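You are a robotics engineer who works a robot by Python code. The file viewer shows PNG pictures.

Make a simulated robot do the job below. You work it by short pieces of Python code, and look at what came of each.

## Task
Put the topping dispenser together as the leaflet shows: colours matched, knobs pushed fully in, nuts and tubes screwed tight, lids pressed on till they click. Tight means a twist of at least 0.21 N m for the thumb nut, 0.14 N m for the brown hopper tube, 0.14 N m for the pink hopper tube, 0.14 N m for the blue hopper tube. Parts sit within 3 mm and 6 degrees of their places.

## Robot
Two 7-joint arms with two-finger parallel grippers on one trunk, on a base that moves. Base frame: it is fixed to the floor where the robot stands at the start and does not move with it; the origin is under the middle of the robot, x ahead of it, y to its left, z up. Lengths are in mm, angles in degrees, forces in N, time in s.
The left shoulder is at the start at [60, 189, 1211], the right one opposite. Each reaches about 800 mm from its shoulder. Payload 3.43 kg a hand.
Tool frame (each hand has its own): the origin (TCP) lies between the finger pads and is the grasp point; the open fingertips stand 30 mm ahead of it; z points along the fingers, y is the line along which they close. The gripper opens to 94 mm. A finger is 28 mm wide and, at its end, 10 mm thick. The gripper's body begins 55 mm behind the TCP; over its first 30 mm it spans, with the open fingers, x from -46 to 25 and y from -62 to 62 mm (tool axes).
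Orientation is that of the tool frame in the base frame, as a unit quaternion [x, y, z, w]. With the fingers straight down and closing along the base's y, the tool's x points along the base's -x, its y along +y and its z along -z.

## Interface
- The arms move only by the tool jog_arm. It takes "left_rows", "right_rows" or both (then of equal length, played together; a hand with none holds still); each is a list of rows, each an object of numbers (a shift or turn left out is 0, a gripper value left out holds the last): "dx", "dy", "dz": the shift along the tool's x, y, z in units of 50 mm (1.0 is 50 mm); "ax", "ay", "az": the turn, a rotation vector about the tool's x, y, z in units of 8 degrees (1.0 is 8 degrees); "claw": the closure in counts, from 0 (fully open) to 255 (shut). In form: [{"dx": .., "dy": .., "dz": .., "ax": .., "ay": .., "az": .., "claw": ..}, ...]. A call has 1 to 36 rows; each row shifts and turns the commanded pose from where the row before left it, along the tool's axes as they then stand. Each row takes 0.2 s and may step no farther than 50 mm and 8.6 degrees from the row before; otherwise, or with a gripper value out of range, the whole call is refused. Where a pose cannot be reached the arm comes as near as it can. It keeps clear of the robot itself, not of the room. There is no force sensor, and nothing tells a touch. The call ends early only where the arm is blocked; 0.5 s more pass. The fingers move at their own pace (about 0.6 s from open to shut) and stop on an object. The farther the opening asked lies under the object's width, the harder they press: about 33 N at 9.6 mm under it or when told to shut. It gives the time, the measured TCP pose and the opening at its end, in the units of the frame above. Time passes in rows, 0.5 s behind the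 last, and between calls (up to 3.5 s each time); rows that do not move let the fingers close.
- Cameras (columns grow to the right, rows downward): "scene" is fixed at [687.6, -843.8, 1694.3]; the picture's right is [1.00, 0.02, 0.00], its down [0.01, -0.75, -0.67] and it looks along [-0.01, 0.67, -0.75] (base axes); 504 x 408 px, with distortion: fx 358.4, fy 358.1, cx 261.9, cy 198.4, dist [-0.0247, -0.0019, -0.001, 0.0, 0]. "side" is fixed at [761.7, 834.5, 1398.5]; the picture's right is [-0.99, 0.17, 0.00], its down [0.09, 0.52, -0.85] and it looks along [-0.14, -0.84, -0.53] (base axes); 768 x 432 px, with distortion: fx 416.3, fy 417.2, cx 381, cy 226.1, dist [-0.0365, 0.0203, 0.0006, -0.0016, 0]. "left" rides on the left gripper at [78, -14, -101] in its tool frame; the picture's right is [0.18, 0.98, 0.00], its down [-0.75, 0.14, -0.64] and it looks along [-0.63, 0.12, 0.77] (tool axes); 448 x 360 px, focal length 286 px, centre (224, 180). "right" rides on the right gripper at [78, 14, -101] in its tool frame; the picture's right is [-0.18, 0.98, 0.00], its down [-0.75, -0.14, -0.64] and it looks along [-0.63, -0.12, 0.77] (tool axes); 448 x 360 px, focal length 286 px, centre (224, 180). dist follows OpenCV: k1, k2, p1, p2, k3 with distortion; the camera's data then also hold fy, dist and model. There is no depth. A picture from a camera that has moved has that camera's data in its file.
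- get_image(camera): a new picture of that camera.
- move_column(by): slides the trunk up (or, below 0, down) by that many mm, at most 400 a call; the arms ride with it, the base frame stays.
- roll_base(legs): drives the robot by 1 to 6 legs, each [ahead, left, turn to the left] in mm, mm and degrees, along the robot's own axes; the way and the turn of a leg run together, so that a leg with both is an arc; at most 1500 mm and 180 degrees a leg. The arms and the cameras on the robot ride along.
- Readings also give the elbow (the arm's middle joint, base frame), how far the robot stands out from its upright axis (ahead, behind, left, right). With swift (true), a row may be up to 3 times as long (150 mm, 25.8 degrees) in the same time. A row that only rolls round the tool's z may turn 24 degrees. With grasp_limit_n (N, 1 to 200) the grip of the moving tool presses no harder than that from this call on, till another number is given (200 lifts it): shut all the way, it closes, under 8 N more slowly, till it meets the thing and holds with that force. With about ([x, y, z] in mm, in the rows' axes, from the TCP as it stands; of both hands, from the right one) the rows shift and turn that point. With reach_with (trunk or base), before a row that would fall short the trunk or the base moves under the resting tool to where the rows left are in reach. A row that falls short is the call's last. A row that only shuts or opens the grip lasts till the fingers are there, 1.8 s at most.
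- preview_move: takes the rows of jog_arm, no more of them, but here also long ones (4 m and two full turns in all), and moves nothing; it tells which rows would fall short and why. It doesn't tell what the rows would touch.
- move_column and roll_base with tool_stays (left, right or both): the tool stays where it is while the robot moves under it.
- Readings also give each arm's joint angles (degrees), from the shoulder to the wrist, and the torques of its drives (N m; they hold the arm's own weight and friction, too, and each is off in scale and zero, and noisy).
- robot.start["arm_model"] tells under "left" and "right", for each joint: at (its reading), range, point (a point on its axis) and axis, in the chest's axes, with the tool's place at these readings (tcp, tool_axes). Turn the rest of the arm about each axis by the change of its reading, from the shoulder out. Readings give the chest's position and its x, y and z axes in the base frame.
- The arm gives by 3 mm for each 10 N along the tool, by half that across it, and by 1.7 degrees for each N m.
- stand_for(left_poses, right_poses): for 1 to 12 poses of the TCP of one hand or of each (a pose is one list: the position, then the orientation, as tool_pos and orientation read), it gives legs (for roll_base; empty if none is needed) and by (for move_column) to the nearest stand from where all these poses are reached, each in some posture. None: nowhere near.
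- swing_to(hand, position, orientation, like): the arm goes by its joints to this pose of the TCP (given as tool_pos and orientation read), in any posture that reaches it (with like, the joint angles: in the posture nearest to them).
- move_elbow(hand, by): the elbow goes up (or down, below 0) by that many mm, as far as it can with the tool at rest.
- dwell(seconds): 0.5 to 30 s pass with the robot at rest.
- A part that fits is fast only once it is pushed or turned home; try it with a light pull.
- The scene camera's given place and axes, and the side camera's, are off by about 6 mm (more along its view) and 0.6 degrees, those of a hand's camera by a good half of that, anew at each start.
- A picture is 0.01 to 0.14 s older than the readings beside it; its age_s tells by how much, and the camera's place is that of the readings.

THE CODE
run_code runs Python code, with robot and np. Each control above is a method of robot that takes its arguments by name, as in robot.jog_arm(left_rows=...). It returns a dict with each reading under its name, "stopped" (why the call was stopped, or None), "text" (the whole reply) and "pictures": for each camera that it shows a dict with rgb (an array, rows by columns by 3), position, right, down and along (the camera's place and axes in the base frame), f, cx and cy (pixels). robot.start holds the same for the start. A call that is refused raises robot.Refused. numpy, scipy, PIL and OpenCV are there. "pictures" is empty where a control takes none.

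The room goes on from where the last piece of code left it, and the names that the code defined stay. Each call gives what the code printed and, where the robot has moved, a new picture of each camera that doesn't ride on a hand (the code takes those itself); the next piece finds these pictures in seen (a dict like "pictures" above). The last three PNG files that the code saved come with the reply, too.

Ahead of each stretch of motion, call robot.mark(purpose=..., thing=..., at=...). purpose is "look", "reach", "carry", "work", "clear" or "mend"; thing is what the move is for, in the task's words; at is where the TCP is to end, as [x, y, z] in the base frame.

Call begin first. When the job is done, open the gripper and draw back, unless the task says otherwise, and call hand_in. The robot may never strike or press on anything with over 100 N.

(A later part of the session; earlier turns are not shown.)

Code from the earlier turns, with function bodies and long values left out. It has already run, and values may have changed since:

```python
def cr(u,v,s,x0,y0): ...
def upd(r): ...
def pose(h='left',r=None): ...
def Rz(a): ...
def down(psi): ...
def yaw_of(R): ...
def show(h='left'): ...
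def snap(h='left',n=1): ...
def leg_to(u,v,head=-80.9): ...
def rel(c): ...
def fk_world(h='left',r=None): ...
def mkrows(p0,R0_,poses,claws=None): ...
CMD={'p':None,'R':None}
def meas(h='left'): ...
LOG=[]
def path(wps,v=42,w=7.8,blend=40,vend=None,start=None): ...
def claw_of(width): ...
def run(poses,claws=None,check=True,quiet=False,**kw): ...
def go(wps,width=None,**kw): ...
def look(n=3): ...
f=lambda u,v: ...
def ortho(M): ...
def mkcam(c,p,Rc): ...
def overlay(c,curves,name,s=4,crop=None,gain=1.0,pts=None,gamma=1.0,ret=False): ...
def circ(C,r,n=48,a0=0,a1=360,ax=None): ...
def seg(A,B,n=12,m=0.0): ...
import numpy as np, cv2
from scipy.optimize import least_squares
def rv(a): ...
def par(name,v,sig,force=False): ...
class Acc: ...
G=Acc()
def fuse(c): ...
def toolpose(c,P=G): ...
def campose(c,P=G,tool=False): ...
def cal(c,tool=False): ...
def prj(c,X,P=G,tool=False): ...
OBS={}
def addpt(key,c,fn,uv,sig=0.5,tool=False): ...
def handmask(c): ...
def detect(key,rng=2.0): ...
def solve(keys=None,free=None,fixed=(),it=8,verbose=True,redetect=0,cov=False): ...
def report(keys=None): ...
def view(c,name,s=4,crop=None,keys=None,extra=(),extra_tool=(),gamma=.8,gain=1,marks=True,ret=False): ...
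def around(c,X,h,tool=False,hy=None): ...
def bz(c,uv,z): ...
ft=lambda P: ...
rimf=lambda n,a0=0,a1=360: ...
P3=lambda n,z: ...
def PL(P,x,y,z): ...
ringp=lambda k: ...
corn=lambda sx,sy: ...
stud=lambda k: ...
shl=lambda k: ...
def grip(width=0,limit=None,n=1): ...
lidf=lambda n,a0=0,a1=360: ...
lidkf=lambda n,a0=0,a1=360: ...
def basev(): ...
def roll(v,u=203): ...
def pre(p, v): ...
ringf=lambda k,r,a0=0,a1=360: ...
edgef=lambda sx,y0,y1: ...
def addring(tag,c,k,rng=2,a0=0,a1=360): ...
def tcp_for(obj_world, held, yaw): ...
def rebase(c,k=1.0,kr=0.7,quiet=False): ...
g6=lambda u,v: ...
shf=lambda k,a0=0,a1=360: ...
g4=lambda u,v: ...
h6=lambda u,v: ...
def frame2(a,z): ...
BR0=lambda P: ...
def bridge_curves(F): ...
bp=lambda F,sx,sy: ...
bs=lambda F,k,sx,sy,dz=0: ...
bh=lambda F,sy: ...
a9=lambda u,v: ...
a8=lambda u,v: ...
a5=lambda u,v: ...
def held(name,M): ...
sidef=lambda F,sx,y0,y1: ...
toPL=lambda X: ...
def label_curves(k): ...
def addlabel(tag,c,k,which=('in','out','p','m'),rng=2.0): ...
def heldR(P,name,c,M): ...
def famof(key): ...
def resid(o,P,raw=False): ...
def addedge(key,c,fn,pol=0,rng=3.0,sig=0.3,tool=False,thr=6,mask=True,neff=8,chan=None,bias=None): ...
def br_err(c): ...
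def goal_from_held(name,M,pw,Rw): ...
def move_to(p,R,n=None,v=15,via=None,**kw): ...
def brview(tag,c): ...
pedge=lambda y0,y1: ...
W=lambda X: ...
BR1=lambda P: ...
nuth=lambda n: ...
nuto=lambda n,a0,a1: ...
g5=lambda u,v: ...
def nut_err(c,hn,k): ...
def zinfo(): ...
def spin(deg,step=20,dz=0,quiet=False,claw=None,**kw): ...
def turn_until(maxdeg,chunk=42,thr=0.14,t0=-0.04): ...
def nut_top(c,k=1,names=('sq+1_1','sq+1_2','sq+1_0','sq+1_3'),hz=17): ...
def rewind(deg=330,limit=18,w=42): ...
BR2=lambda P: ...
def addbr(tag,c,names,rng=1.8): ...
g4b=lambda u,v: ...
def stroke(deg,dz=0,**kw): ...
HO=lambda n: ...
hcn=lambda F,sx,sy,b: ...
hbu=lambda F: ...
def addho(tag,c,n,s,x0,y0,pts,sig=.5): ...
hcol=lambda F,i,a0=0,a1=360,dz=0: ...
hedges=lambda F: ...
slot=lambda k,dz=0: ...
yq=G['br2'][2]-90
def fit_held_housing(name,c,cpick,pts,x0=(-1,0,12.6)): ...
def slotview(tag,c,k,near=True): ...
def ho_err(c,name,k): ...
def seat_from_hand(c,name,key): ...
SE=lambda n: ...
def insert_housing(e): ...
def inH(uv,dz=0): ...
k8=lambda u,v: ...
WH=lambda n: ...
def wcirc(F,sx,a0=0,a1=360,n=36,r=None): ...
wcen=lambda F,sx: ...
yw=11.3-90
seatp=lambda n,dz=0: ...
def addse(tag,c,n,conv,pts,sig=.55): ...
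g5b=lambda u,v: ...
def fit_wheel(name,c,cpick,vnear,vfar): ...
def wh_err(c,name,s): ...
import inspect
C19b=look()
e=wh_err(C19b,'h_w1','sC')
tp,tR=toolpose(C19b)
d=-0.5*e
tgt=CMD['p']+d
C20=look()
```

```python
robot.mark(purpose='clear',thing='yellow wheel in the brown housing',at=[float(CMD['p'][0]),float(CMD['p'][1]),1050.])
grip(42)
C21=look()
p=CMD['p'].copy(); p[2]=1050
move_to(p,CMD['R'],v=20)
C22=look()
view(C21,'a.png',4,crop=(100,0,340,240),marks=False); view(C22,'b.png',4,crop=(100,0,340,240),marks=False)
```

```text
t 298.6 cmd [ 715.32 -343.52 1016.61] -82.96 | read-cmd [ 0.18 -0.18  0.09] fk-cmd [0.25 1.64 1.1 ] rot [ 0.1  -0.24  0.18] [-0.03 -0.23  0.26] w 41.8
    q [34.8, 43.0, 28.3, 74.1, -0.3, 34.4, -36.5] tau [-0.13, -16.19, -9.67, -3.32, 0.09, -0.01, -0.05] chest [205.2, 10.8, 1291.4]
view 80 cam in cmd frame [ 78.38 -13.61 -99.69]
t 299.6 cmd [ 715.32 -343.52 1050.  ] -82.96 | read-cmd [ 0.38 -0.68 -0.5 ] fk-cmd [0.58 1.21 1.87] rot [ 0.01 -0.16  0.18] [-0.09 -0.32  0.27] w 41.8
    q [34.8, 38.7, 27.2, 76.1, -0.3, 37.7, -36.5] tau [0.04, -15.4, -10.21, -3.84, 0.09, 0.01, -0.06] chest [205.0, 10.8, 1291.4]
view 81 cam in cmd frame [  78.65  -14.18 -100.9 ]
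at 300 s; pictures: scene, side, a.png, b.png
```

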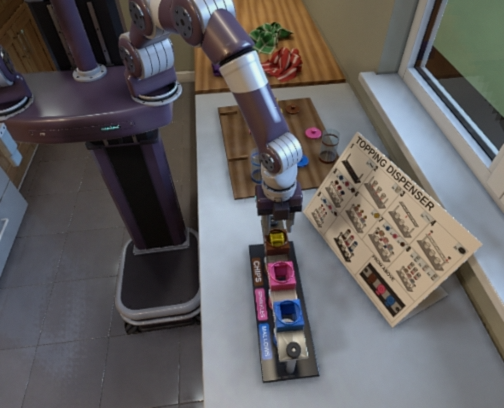

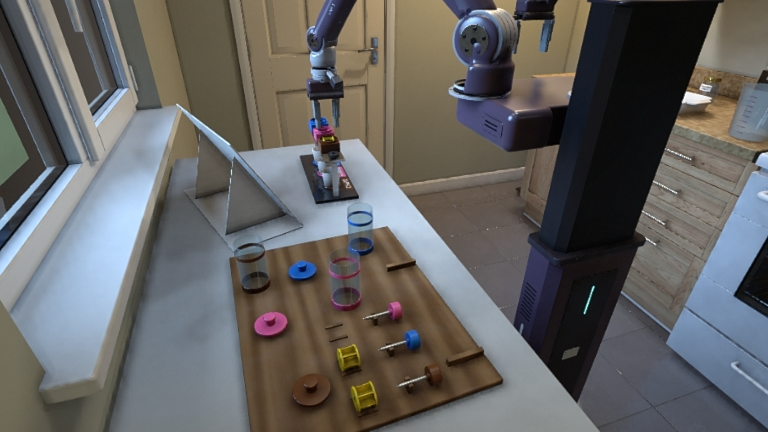

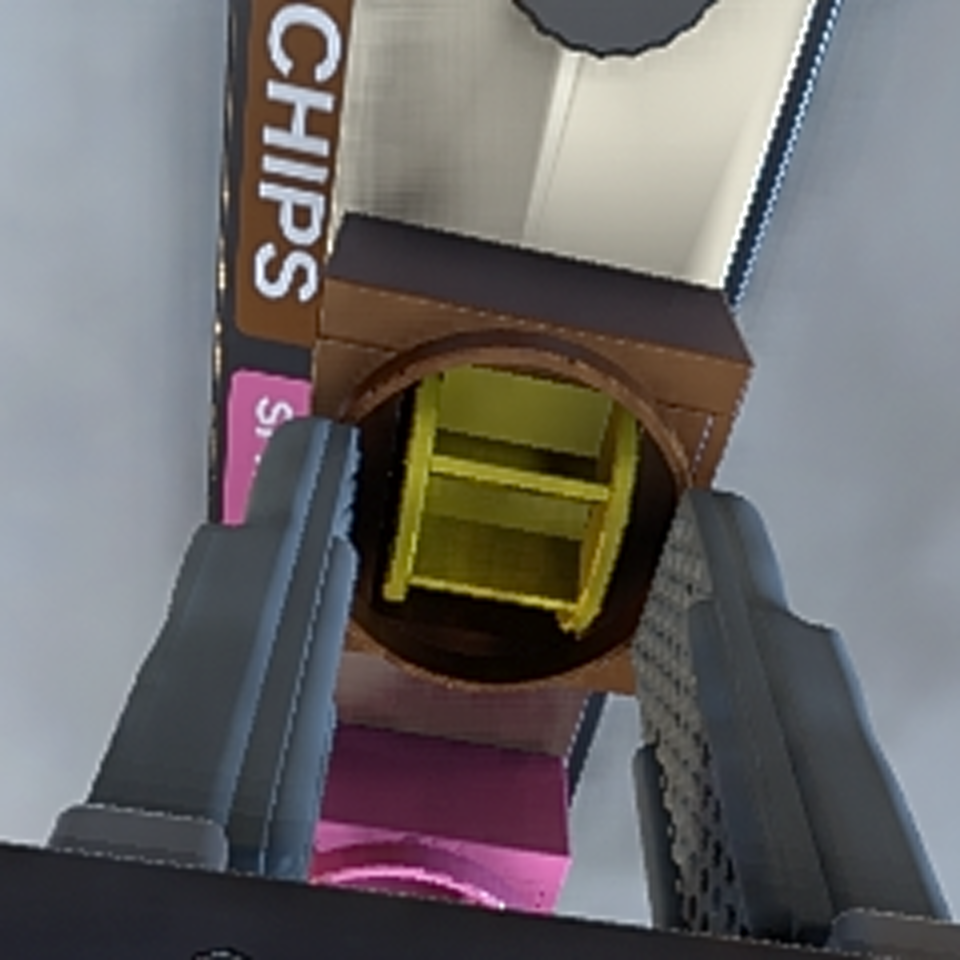

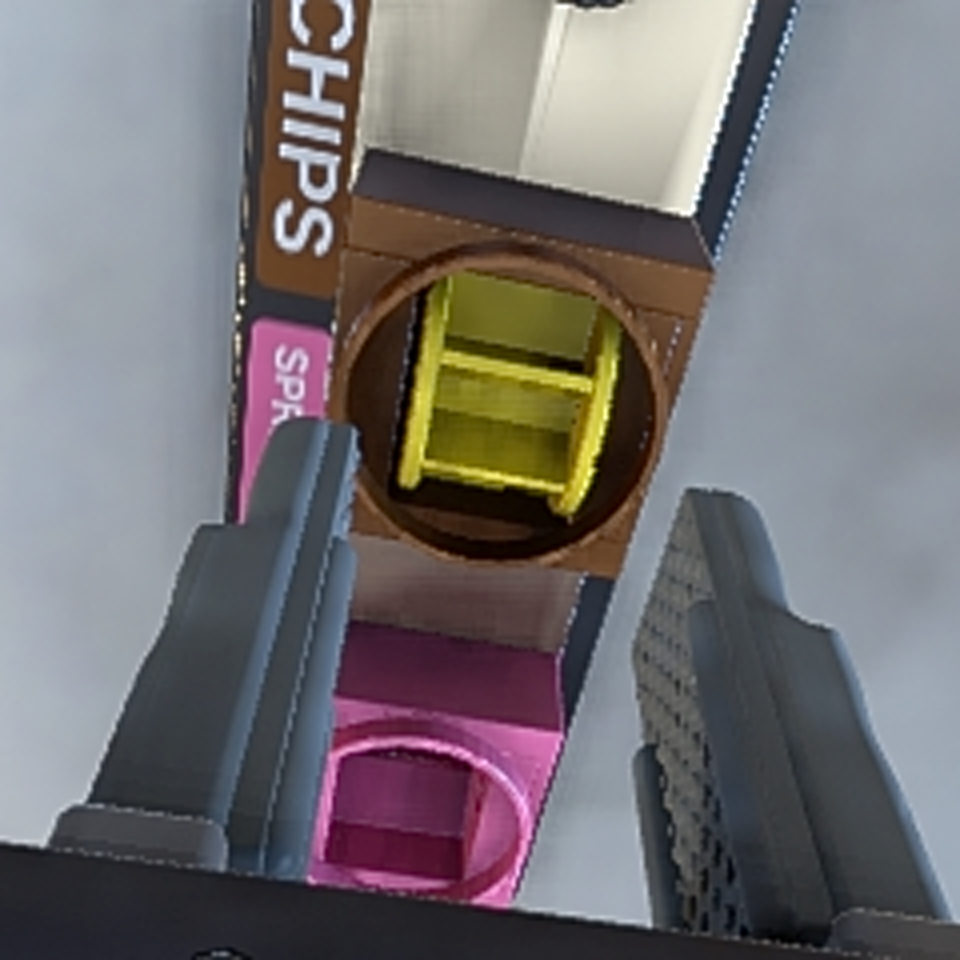

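```python
def wheel_in(n,dz,dx=0,dy=0):
    F=SE(n)(G); t=np.radians(np.arange(0,360,10.)); r=G['whD'][1]
    return [np.array([F(dx+sx,dy+r*np.cos(a),dz+r*np.sin(a)) for a in t]) for sx in(-14.9,14.9)]
view(C21,'a.png',6,crop=(170,70,290,190),marks=False,extra=wheel_in('sC',-8.2)+hedges(SE('sC')))
view(C22,'b.png',6,crop=(170,40,290,160),marks=False,extra=wheel_in('sC',-8.2)+hedges(SE('sC')))
print(G['wh1'] if True else '',G['wh2'],G['wh3'],G['whZ'],yw,yq)
for l in LOG[-14:]: print(l['r']['time'],l['cmd'],yaw_of(l['R']),l['r']['left_gripper_width'],l['r']['robot x, y, heading'],l['r']['left_joint angles'])
```

```text
[749.   279.45  11.39] [733.34 357.61  11.65] [717.71 436.06  11.11] 849.6705632329591 -78.7 -83.18319633516386
278.2 [ 714.   -341.15 1029.93] -83.18319633516386 55.5 [205.5, 11.7, -80.9] [34.7, 41.0, 27.6, 76.0, 0.0, 35.4, -37.1]
279.0 [ 713.87 -341.51 1006.96] -83.15666681999998 55.5 [205.5, 11.7, -80.9] [34.8, 44.6, 28.1, 73.9, 0.0, 33.5, -37.2]
279.9 [ 713.97 -341.32  998.7 ] -83.15666681999998 55.5 [205.5, 11.7, -80.9] [34.8, 45.7, 28.3, 73.3, 0.0, 32.8, -37.1]
281.0 [ 713.97 -341.32  986.7 ] -83.15666681999998 55.5 [205.5, 11.7, -80.9] [34.9, 47.3, 28.4, 72.3, 0.3, 32.1, -37.6]
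281.7 [ 713.97 -341.32  986.7 ] -83.15666681999998 68.4 [205.5, 11.7, -80.9] [34.9, 47.4, 28.6, 72.4, 0.4, 31.7, -37.7]
282.8 [ 708.89 -306.17 1046.89] -81.15660395135198 68.4 [205.5, 11.7, -80.9] [37.9, 33.9, 30.4, 83.2, 0.5, 32.3, -38.9]
287.8 [749.38 282.57 950.  ] -78.70000000000002 42.6 [205.5, 11.7, -80.9] [121.3, 54.5, 28.2, 66.7, 0.4, 30.4, -119.8]
289.2 [749.08 279.57 887.56] -78.70000000000002 42.6 [205.5, 11.7, -80.9] [121.2, 65.1, 27.5, 59.6, 0.5, 27.8, -119.3]
290.3 [749.08 279.57 887.56] -78.70000000000002 29.8 [205.5, 11.7, -80.9] [121.1, 65.2, 27.5, 59.5, 0.0, 27.9, -118.7]
295.8 [ 713.89 -341.17 1051.89] -83.18319633516386 29.8 [205.5, 11.7, -80.9] [35.2, 38.3, 27.4, 76.7, 0.3, 37.7, -37.9]
296.7 [ 715.02 -343.29 1034.9 ] -82.95862264968345 29.8 [205.5, 11.7, -80.9] [34.7, 40.4, 27.9, 75.6, -0.3, 35.9, -36.4]
298.0 [ 715.32 -343.52 1016.61] -82.95862264968345 29.8 [205.5, 11.7, -80.9] [34.8, 43.0, 28.4, 74.1, -0.3, 34.3, -36.5]
298.6 [ 715.32 -343.52 1016.61] -82.95862264968345 41.8 [205.5, 11.7, -80.9] [34.8, 43.0, 28.3, 74.1, -0.3, 34.4, -36.5]
299.6 [ 715.32 -343.52 1050.  ] -82.95862264968345 41.8 [205.5, 11.7, -80.9] [34.8, 38.7, 27.2, 76.1, -0.3, 37.7, -36.5]
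at 300 s; pictures: a.png, b.png
```

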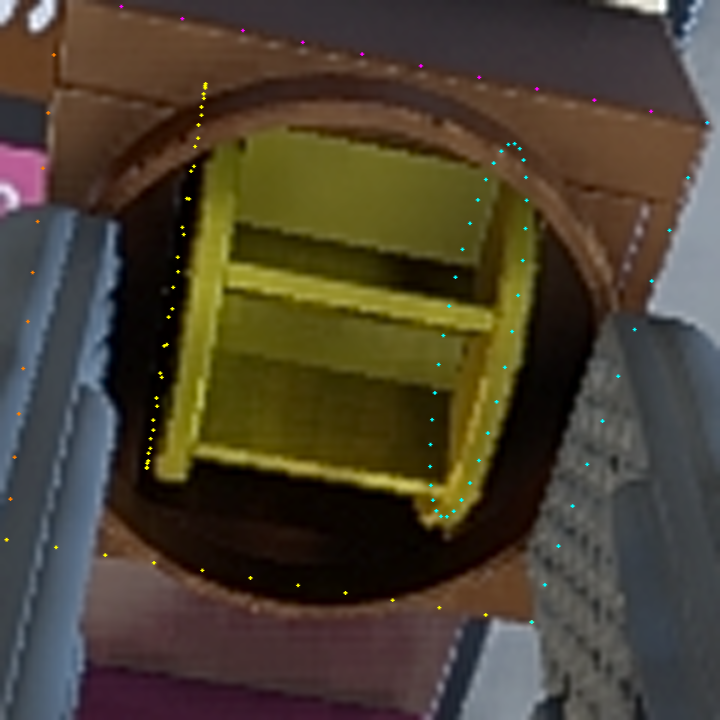

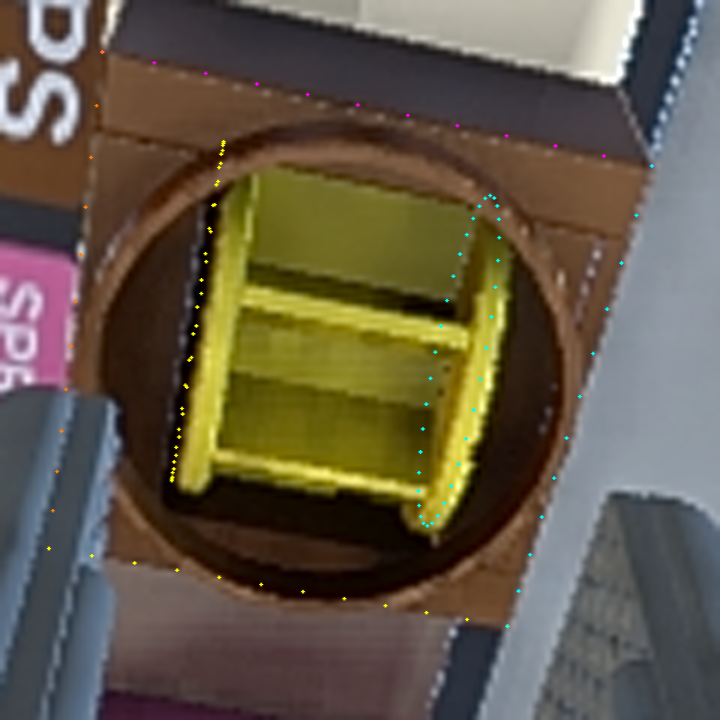

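```python
F=SE('sC')(G)
def vext(c,dz,dy=0):
    X=wheel_in('sC',dz,0,dy)[1]; t=np.radians(np.arange(0,360,1.)); r=G['whD'][1]
    X=np.array([F(14,dy+r*np.cos(a),dz+r*np.sin(a)) for a in t]); return prj(c,X)[:,1].max()
print('C20',vext(C20,2.26),675/4,' C21',[ (dz,round(vext(C21,dz),1)) for dz in(-5,-6,-7,-8,-9)],635/4)
def pv(wps,**kw):
    ps=path(wps,**kw); PR=[(np.array(p,float),down(y) if np.isscalar(y) else y) for p,y in ps]
    rows=mkrows(CMD['p'],CMD['R'],PR,None); print(len(rows)); print(robot.preview_move(left_rows=rows[:36])['text'][:700])
w2=G['wh2']
pv([([700,-200,1060],-82),([700,200,1040],-80),([w2[0],w2[1],960],yw),([w2[0],w2[1],888],yw)])
pv([(seatp('sP',70),-83),(seatp('sP',38),-83)])
```

```text
C20 166.03788324550445 168.75  C21 [(-5, np.float64(158.6)), (-6, np.float64(157.6)), (-7, np.float64(156.6)), (-8, np.float64(155.7)), (-9, np.float64(154.7))] 158.75
21
every row is in reach
5
every row is in reach
at 300 s; pictures: scene, side
```

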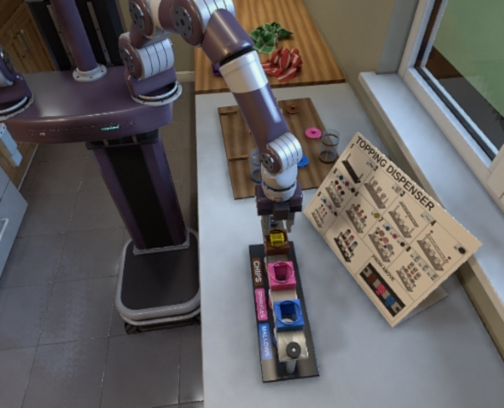

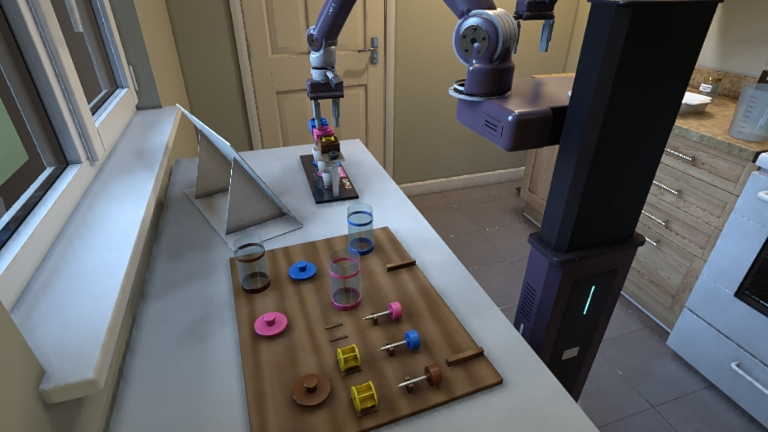

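```python
robot.mark(purpose='reach',thing='second yellow wheel',at=[float(w2[0]),float(w2[1]),887.6])
go([([700,-200,1055],-82),([715,230,1030],-80),([w2[0],w2[1],950],yw)],blend=80)
A30=look()
W2=WH('wh2')
view(A30,'a.png',4,crop=(100,0,340,240),marks=False,extra=[wcirc(W2,1)(G),wcirc(W2,-1)(G)])
for l in OBS: pass
print([k for k in OBS if 'wh' in str(k)])
```

```text
t 304.7 cmd [733.34 357.61 950.  ] -78.70 | read-cmd [-0.04 -0.61  0.7 ] fk-cmd [-1.69  0.07  2.26] rot [-0.18  0.15 -0.02] [-0.28  0.01 -0.1 ] w 41.8
    q [129.2, 62.6, 22.0, 56.2, 0.2, 39.3, -127.4] tau [-0.04, -18.52, -10.14, -3.57, 0.04, -0.06, -0.04] chest [204.6, 12.4, 1292.2]
view 82 cam in cmd frame [  78.99  -13.63 -100.9 ]
['wh_cwh1_68', 'wh_cwh2_68', 'wh_cwh3_68', 'wh_cwh2_23', 'wh_cwh3_23', 'wh_cwh1_6', 'wh_cwh2_6', 'wh_cwh1_0', 'wh_cwh2_0', 'wh_cwh3_0', 'wh_A18fwh1', 'wh_A18bwh1', 'wh_A18fwh2', 'wh_A18bwh2', 'wh_A18fwh3', 'wh_A18bwh3', 'wh_A8fwh2', 'wh_A8fwh3']
at 305 s; pictures: scene, side, a.png
```

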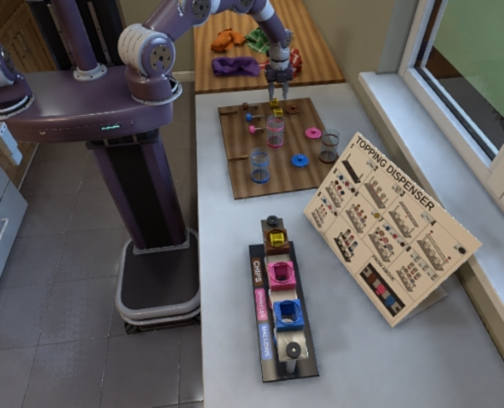

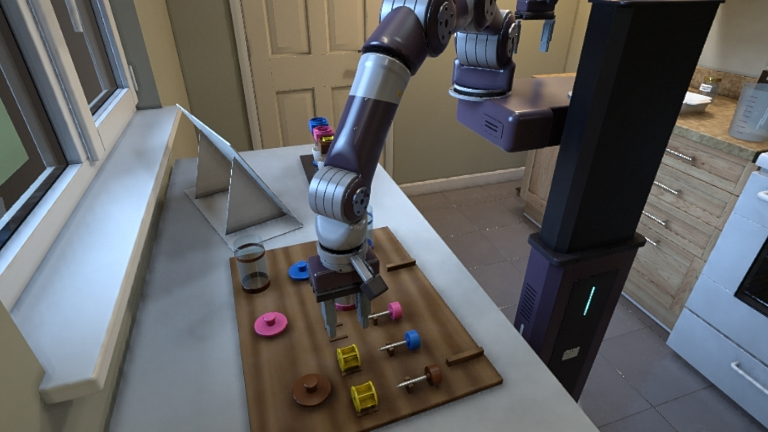

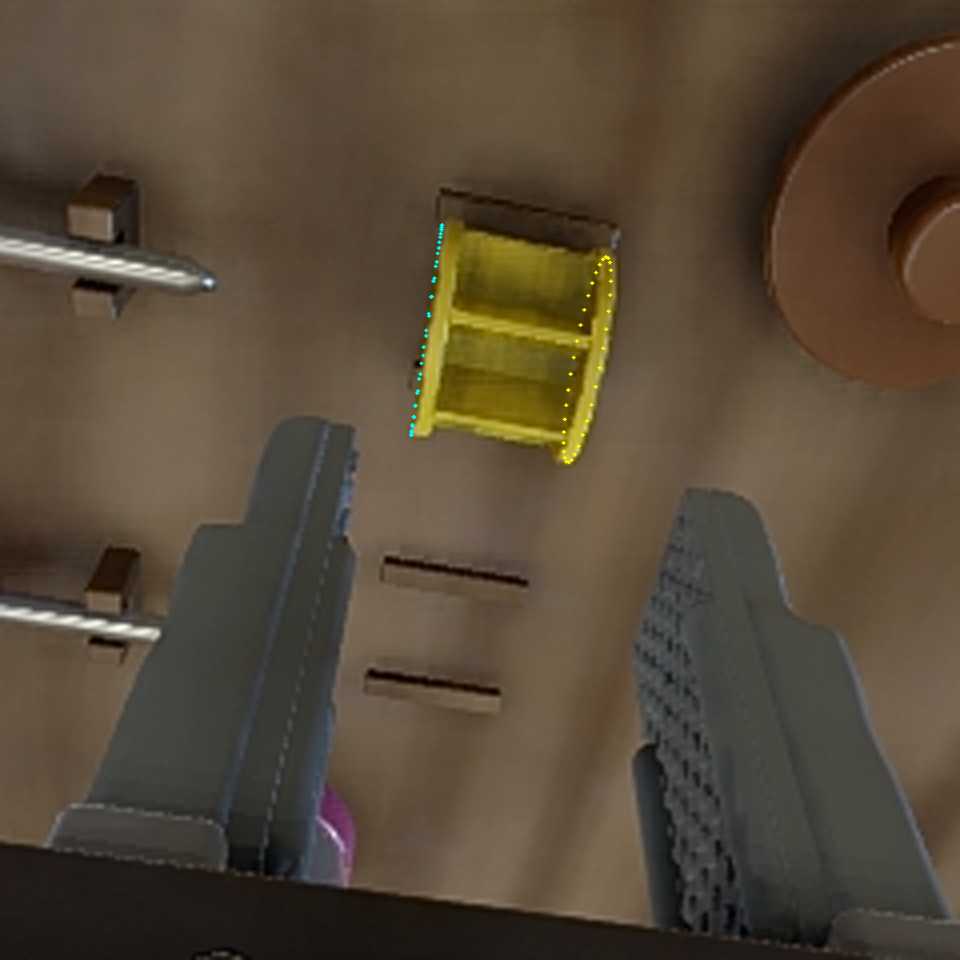

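```python
rebase(A30,.6,.5)
go([([w2[0],w2[1],887.3],yw)],v=25,vend=5)
A31=look(); print(toolpose(A31)[0])
grip(0,15)
A32=look()
view(A31,'a.png',4,crop=(100,0,340,240),marks=False,extra=[wcirc(W2,1)(G),wcirc(W2,-1)(G)])
view(A32,'b.png',6,crop=(170,70,290,190),marks=False,extra=[wcirc(W2,1)(G),wcirc(W2,-1)(G)])
```

```text
rebase [-0.49 -0.01  0.67] [-0.22  0.07 -0.14]
t 306.3 cmd [733.34 357.61 887.3 ] -78.70 | read-cmd [ 0.06 -1.01 -1.9 ] fk-cmd [-1.06  0.5   0.87] rot [ 0.1  -0.23  0.31] [-0.01 -0.3   0.38] w 41.8
    q [129.2, 74.2, 20.3, 48.3, 0.3, 36.9, -127.0] tau [-0.31, -19.24, -9.7, -3.45, 0.04, -0.14, -0.02] chest [204.6, 12.5, 1292.2]
view 83 cam in cmd frame [  78.23  -14.39 -100.7 ]
[733.25 357.44 886.5 ]
t 307.3 cmd [733.34 357.61 887.3 ] -78.70 | read-cmd [ 0.56 -0.21 -0.8 ] fk-cmd [-0.77  0.87  1.22] rot [-0.15 -0.18  0.31] [-0.23 -0.1   0.38] w 29.9
    q [129.2, 74.6, 19.9, 47.9, 0.3, 37.6, -127.0] tau [-0.11, -18.08, -10.15, -3.84, 0.03, -0.03, -0.04] chest [204.5, 12.4, 1292.2]
view 84 cam in cmd frame [  79.64  -13.29 -100.5 ]
at 307 s; pictures: scene, side, a.png, b.png
```

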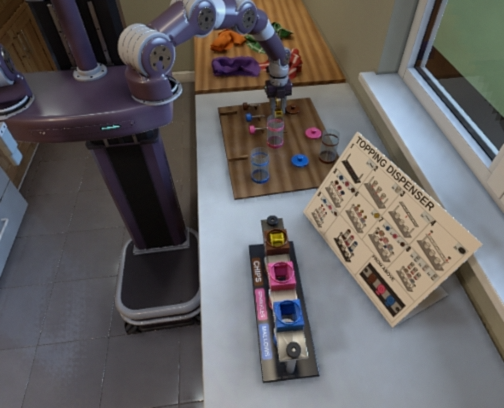

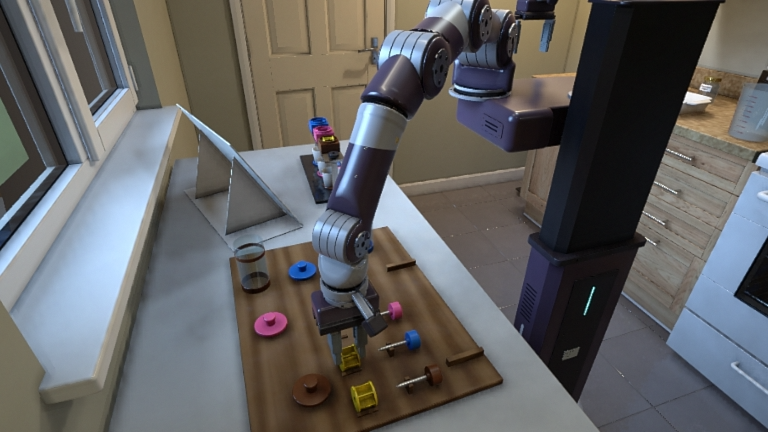

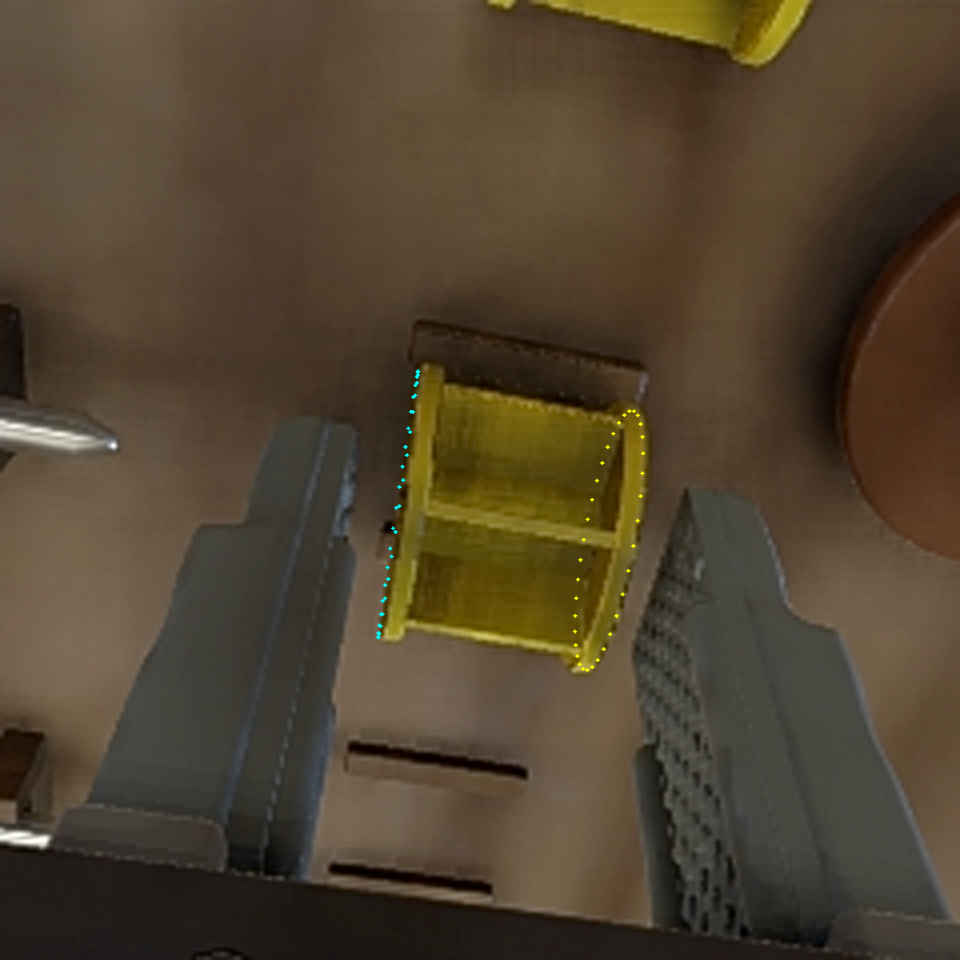

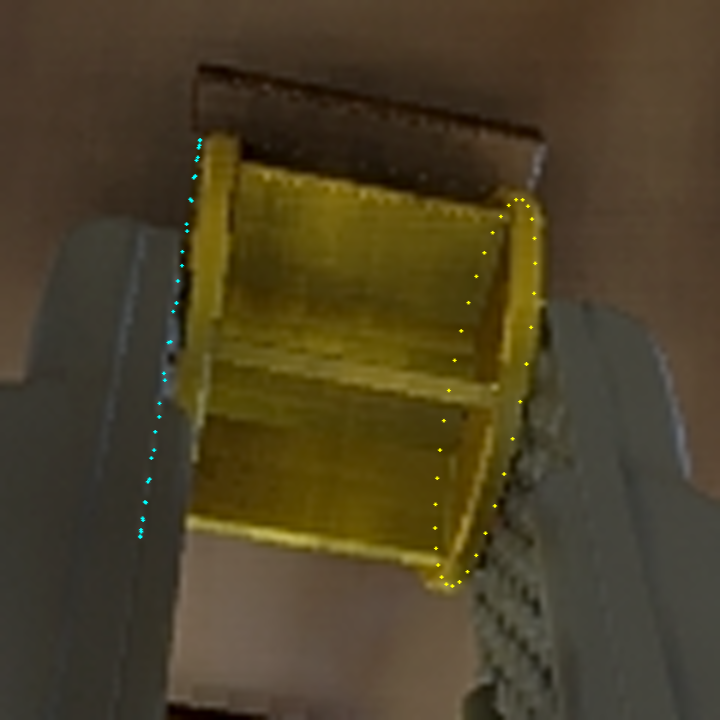

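```python
fit_wheel('h_w2',A32,A32,70+186/6,70+592/6)
yP=G['sP'][2]-90
tgt=tcp_for(seatp('sP',34),G['h_w2'],yP)
robot.mark(purpose='carry',thing='second yellow wheel to the pink housing',at=[float(x) for x in tcp_for(seatp('sP',2),G['h_w2'],yP)])
p0=CMD['p'].copy()
go([([p0[0],p0[1],960],yw),([715,290,1040],-79),([700,-200,1075],-82),([tgt[0]-3,tgt[1]+25,1070],yP),(tgt,yP)],blend=60)
C23=look(); e=wh_err(C23,'h_w2','sP')
view(C23,'a.png',4,crop=(100,0,340,240),marks=False,extra=hedges(SE('sP'))+[hcol(SE('sP'),1)(G)])
```

```text
h_w2 [-0.48 37.36] extent [ 1.56 -1.56]
t 313.3 cmd [ 724.84 -435.18 1048.85] -82.99 | read-cmd [ 2.06  0.88 -1.35] fk-cmd [-0.85  1.42 -1.32] rot [ 0.33 -0.14  0.37] [ 0.19 -0.03  0.31] w 29.8
    q [28.7, 56.4, 16.8, 54.9, -0.2, 52.0, -30.5] tau [0.22, -18.88, -10.8, -4.15, 0.04, 0.06, -0.07] chest [203.6, 10.1, 1291.7]
view 85 cam in cmd frame [ 78.64 -12.04 -98.25]
wheel axis - housing top centre [ 1.8   1.17 31.86] dyaw 0.27736247343792986
at 313 s; pictures: scene, side, a.png
```

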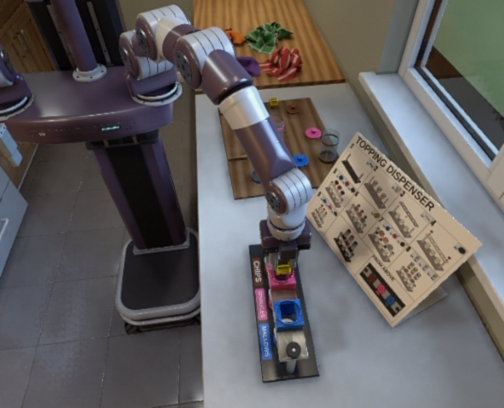

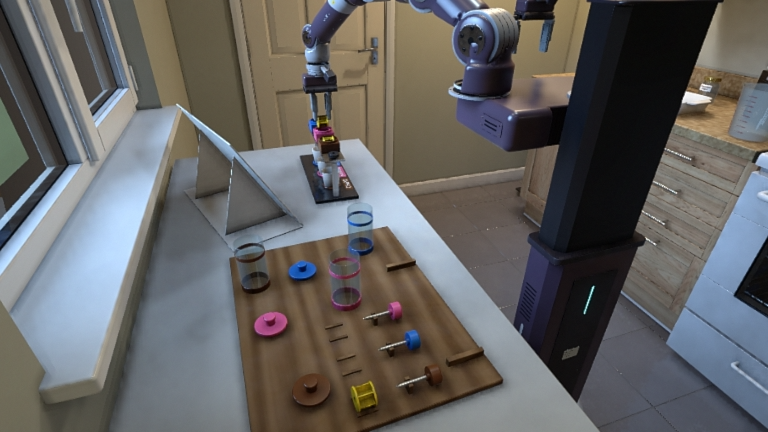

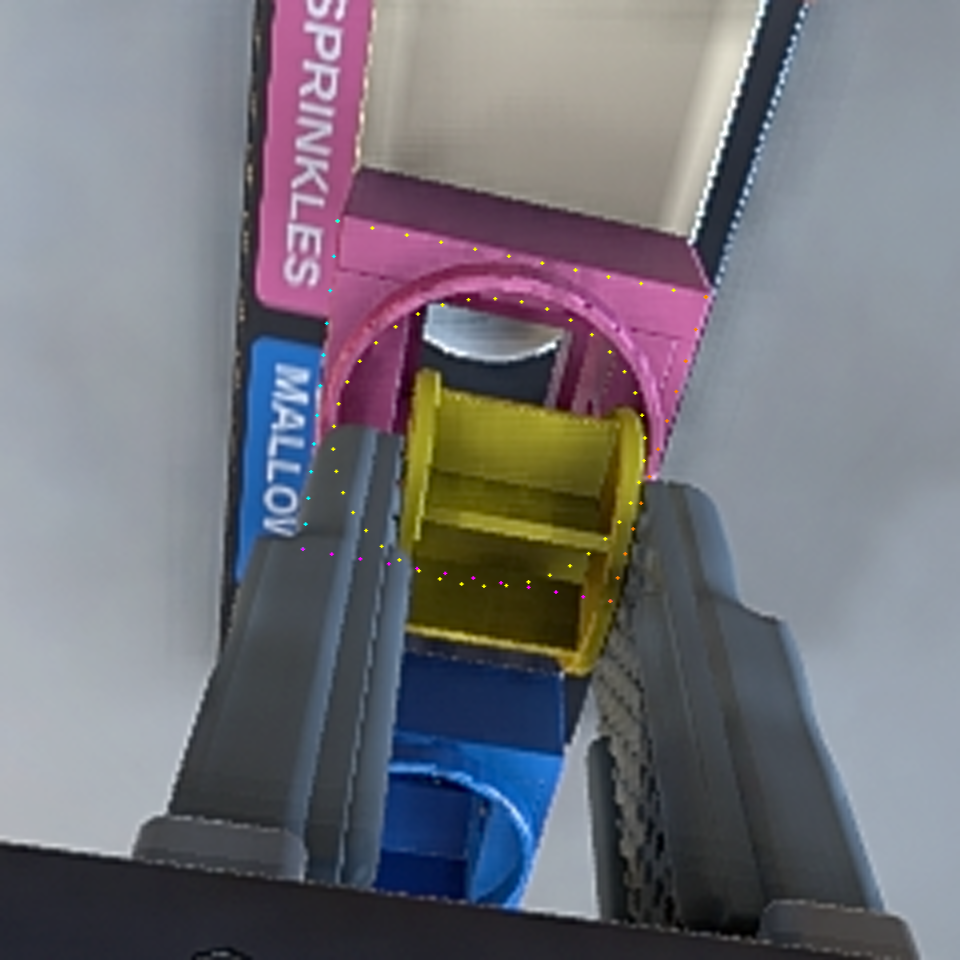

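```python
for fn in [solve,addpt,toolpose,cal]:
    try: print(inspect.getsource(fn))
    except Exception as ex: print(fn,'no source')
view(C23,'a.png',8,crop=(170,30,290,100),marks=False,gamma=1)
```

```text
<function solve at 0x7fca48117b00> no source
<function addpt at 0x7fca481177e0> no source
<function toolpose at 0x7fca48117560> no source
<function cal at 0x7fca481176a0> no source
at 313 s; pictures: a.png
```

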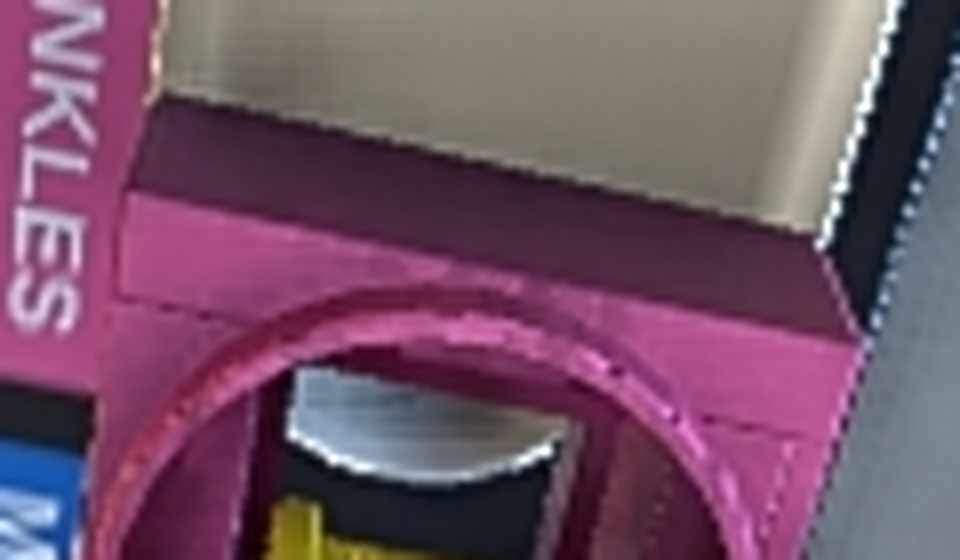

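```python
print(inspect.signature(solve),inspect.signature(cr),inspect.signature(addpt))
def local_shift(c,X,uv,sig=.45,sp=(1.2,1.2,1.0),sy=.4):
    """how the model points X have to be shifted (world) and turned so that they meet their pixels in view c"""
    X=np.array(X,float); uv=np.array(uv,float); m=X.mean(0)
    f_=lambda x:np.r_[((prj(c,(X-m)@Rz(x[3]).T+m+x[:3])-uv)/sig).ravel(),x[:3]/np.array(sp),x[3]/sy]
    r=least_squares(f_,np.zeros(4)); print('shift',r.x,'res px',(r.fun[:-4]*sig).round(1)); return r.x
def hshift(c,n,conv,pts):
    return local_shift(c,[(hbu(SE(n)) if k=='b' else hcn(SE(n),*k))(G) for k in pts],[conv(*v) for v in pts.values()])
s=hshift(C23,'sP',lambda u,v:cr(u,v,8,170,30),{(-1,1,0):(127,187),(1,1,0):(865,346),(-1,1,1):(163,94),(1,1,1):(822,243)})
e2=e-s[:3]; print(Rz(-G['sP'][2])@e2)
view(C23,'a.png',6,crop=(170,70,290,190),marks=False,extra_tool=[np.array([[G['h_w2'][0]+18.33*np.cos(a),y,G['h_w2'][2]+18.33*np.sin(a)] for a in np.radians(np.arange(0,360,10.))]) for y in(-14.9,14.9)])
```

```text
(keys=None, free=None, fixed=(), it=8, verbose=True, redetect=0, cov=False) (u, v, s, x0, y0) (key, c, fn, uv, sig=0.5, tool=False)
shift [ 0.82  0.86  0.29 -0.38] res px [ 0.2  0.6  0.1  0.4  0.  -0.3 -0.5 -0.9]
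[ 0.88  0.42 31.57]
at 313 s; pictures: a.png
```

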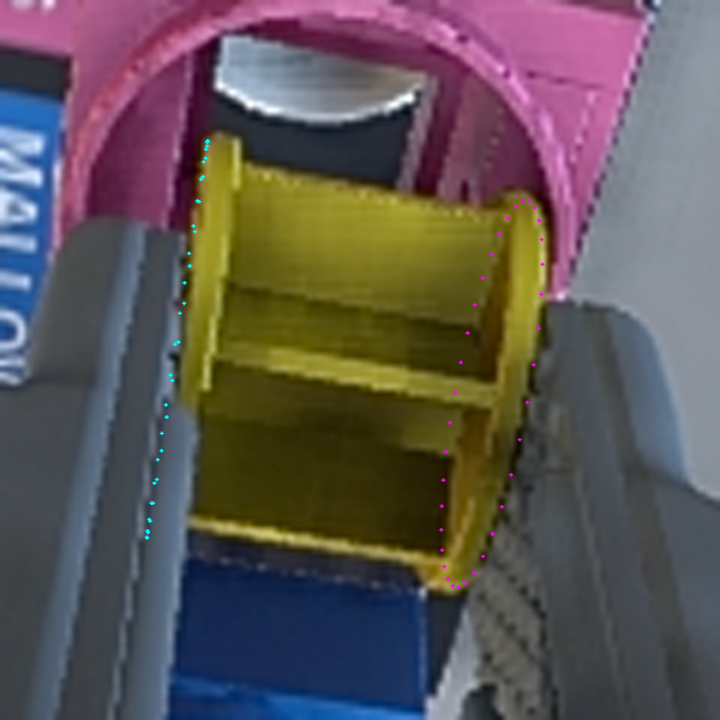

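```python
tgt=CMD['p']-np.array([.8*e2[0],.8*e2[1],e2[2]-17])
move_to(tgt,Rz(-0.4)@CMD['R'],v=8)
C24=look(); e=wh_err(C24,'h_w2','sP')
view(C24,'a.png',8,crop=(170,35,295,135),marks=False,gamma=1,extra=hedges(SE('sP')))
```

```text
t 314.1 cmd [ 724.18 -435.6  1034.28] -83.39 | read-cmd [ 1.92 -0.6  -1.88] fk-cmd [ 0.1   1.6  -1.89] rot [0.24 0.09 0.13] [0.28 0.03 0.21] w 29.8
    q [28.7, 58.4, 16.9, 53.9, -0.2, 51.0, -31.0] tau [0.25, -19.42, -10.76, -4.3, 0.09, -0.12, -0.05] chest [203.7, 10.0, 1291.7]
view 86 cam in cmd frame [ 77.95 -11.59 -98.42]
wheel axis - housing top centre [ 1.06 -0.01 17.01] dyaw -0.24718275416717272
at 314 s; pictures: scene, side, a.png
```

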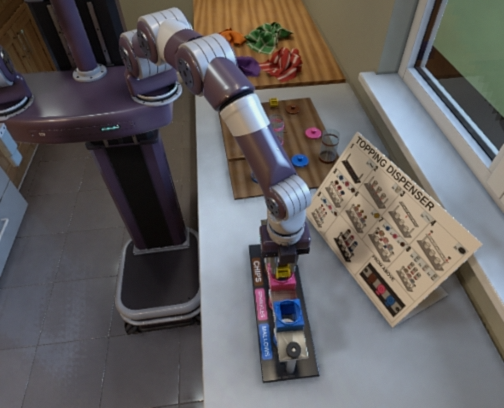

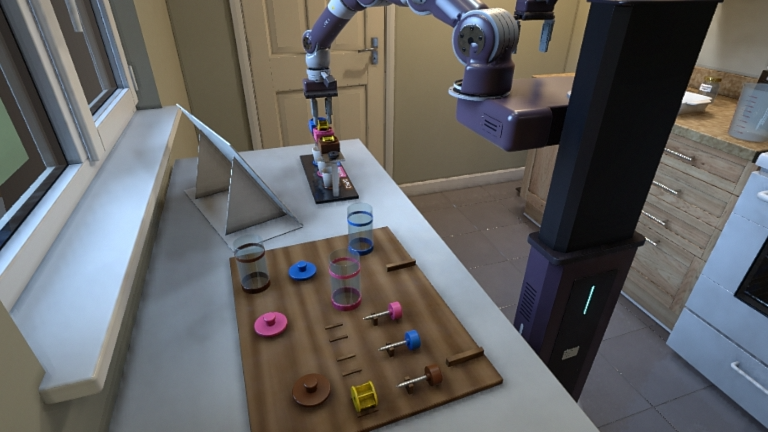

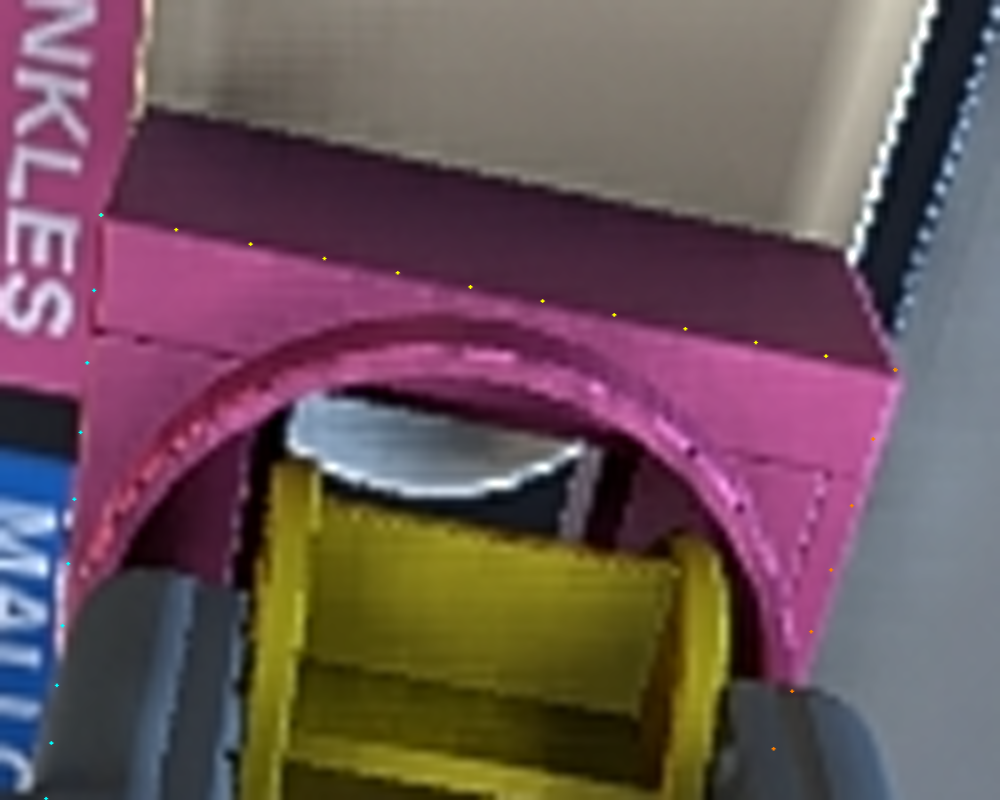

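```python
tp=toolpose(C24)[0]
tgt=CMD['p']-Rz(7)@np.array([.4,0,0]); tgt[2]=CMD['p'][2]-(tp[2]-30-(seatp('sP')[2]+8))+1.2
move_to(tgt,CMD['R'],v=6)
C25=look(); wh_err(C25,'h_w2','sP'); view(C25,'a.png',4,crop=(100,0,340,240),marks=False)
```

```text
t 315.2 cmd [ 723.78 -435.65 1019.11] -83.39 | read-cmd [ 2.82 -0.55 -3.71] fk-cmd [ 0.66  1.33 -1.46] rot [0.24 0.09 0.13] [0.27 0.03 0.21] w 29.8
    q [28.7, 60.4, 17.0, 52.8, -0.2, 50.0, -31.0] tau [0.11, -19.35, -10.85, -4.23, 0.03, -0.13, -0.03] chest [203.6, 10.0, 1291.7]
view 87 cam in cmd frame [ 76.59 -11.55 -98.79]
wheel axis - housing top centre [ 1.15 -0.64  1.34] dyaw -0.26355627908987156
at 315 s; pictures: scene, side, a.png
```

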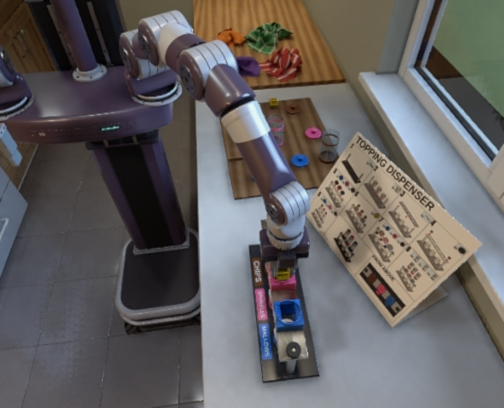

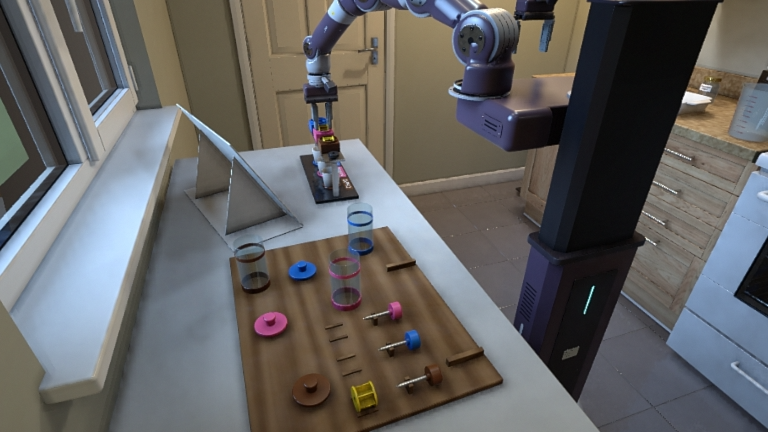

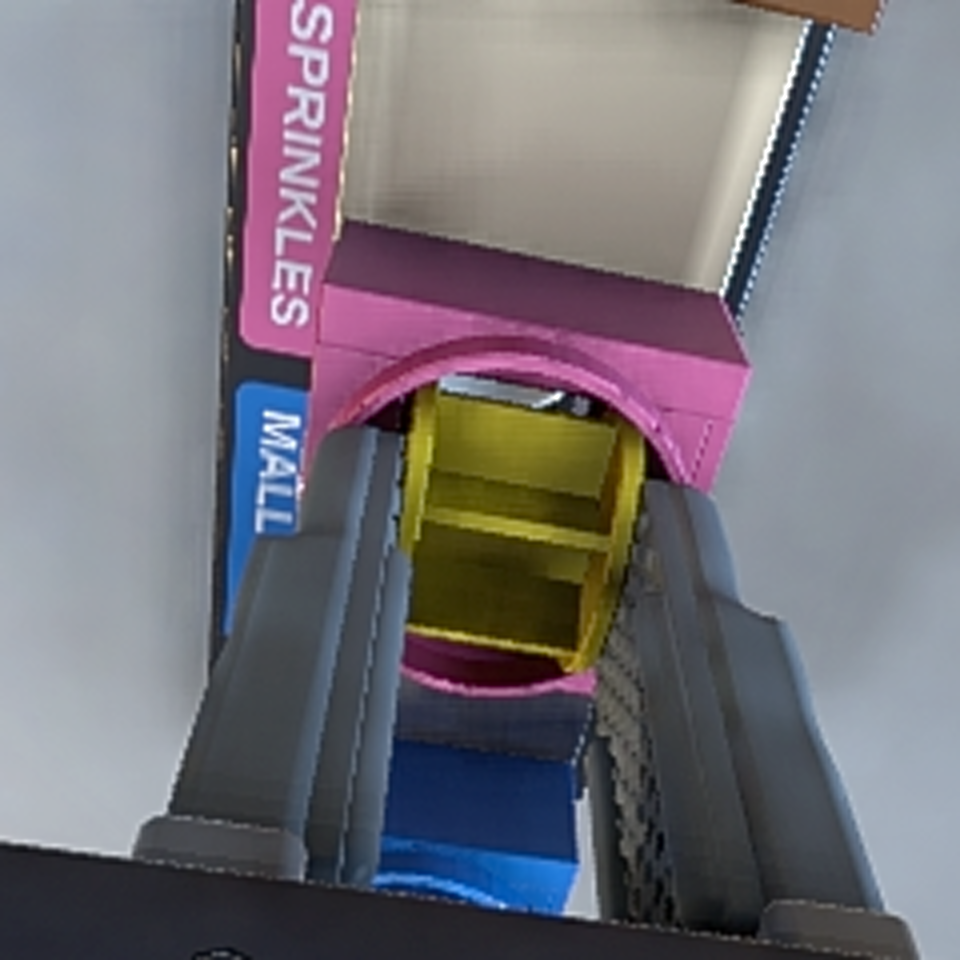

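```python
robot.mark(purpose='clear',thing='yellow wheel in the pink housing',at=[float(CMD['p'][0]),float(CMD['p'][1]),1050.])
grip(42)
C26=look()
p=CMD['p'].copy(); p[2]=1052
move_to(p,CMD['R'],v=20)
C27=look()
view(C26,'a.png',4,crop=(100,0,340,240),marks=False); view(C27,'b.png',6,crop=(170,40,290,160),marks=False,extra=wheel_in('sP',-8.2)+hedges(SE('sP')))
```

```text
t 315.8 cmd [ 723.78 -435.65 1019.11] -83.39 | read-cmd [ 0.82 -0.55 -3.11] fk-cmd [-0.41  1.15 -1.56] rot [0.24 0.09 0.13] [0.27 0.03 0.21] w 41.9
    q [28.6, 60.3, 17.1, 52.9, -0.2, 49.9, -30.9] tau [0.36, -18.38, -11.07, -4.54, 0.07, 0.03, -0.08] chest [203.5, 10.1, 1291.7]
view 88 cam in cmd frame [ 78.22 -12.57 -98.79]
t 316.9 cmd [ 723.78 -435.65 1052.  ] -83.39 | read-cmd [ 1.42 -2.15 -4.6 ] fk-cmd [-0.09  0.94 -1.24] rot [0.24 0.09 0.13] [ 0.2  -0.03  0.22] w 41.9
    q [28.6, 56.2, 16.6, 54.9, -0.2, 52.4, -30.9] tau [-0.13, -18.48, -11.16, -4.57, 0.05, -0.03, -0.03] chest [203.6, 10.1, 1291.7]
view 89 cam in cmd frame [ 77.24 -11.98 -98.8 ]
at 317 s; pictures: scene, side, a.png, b.png
```

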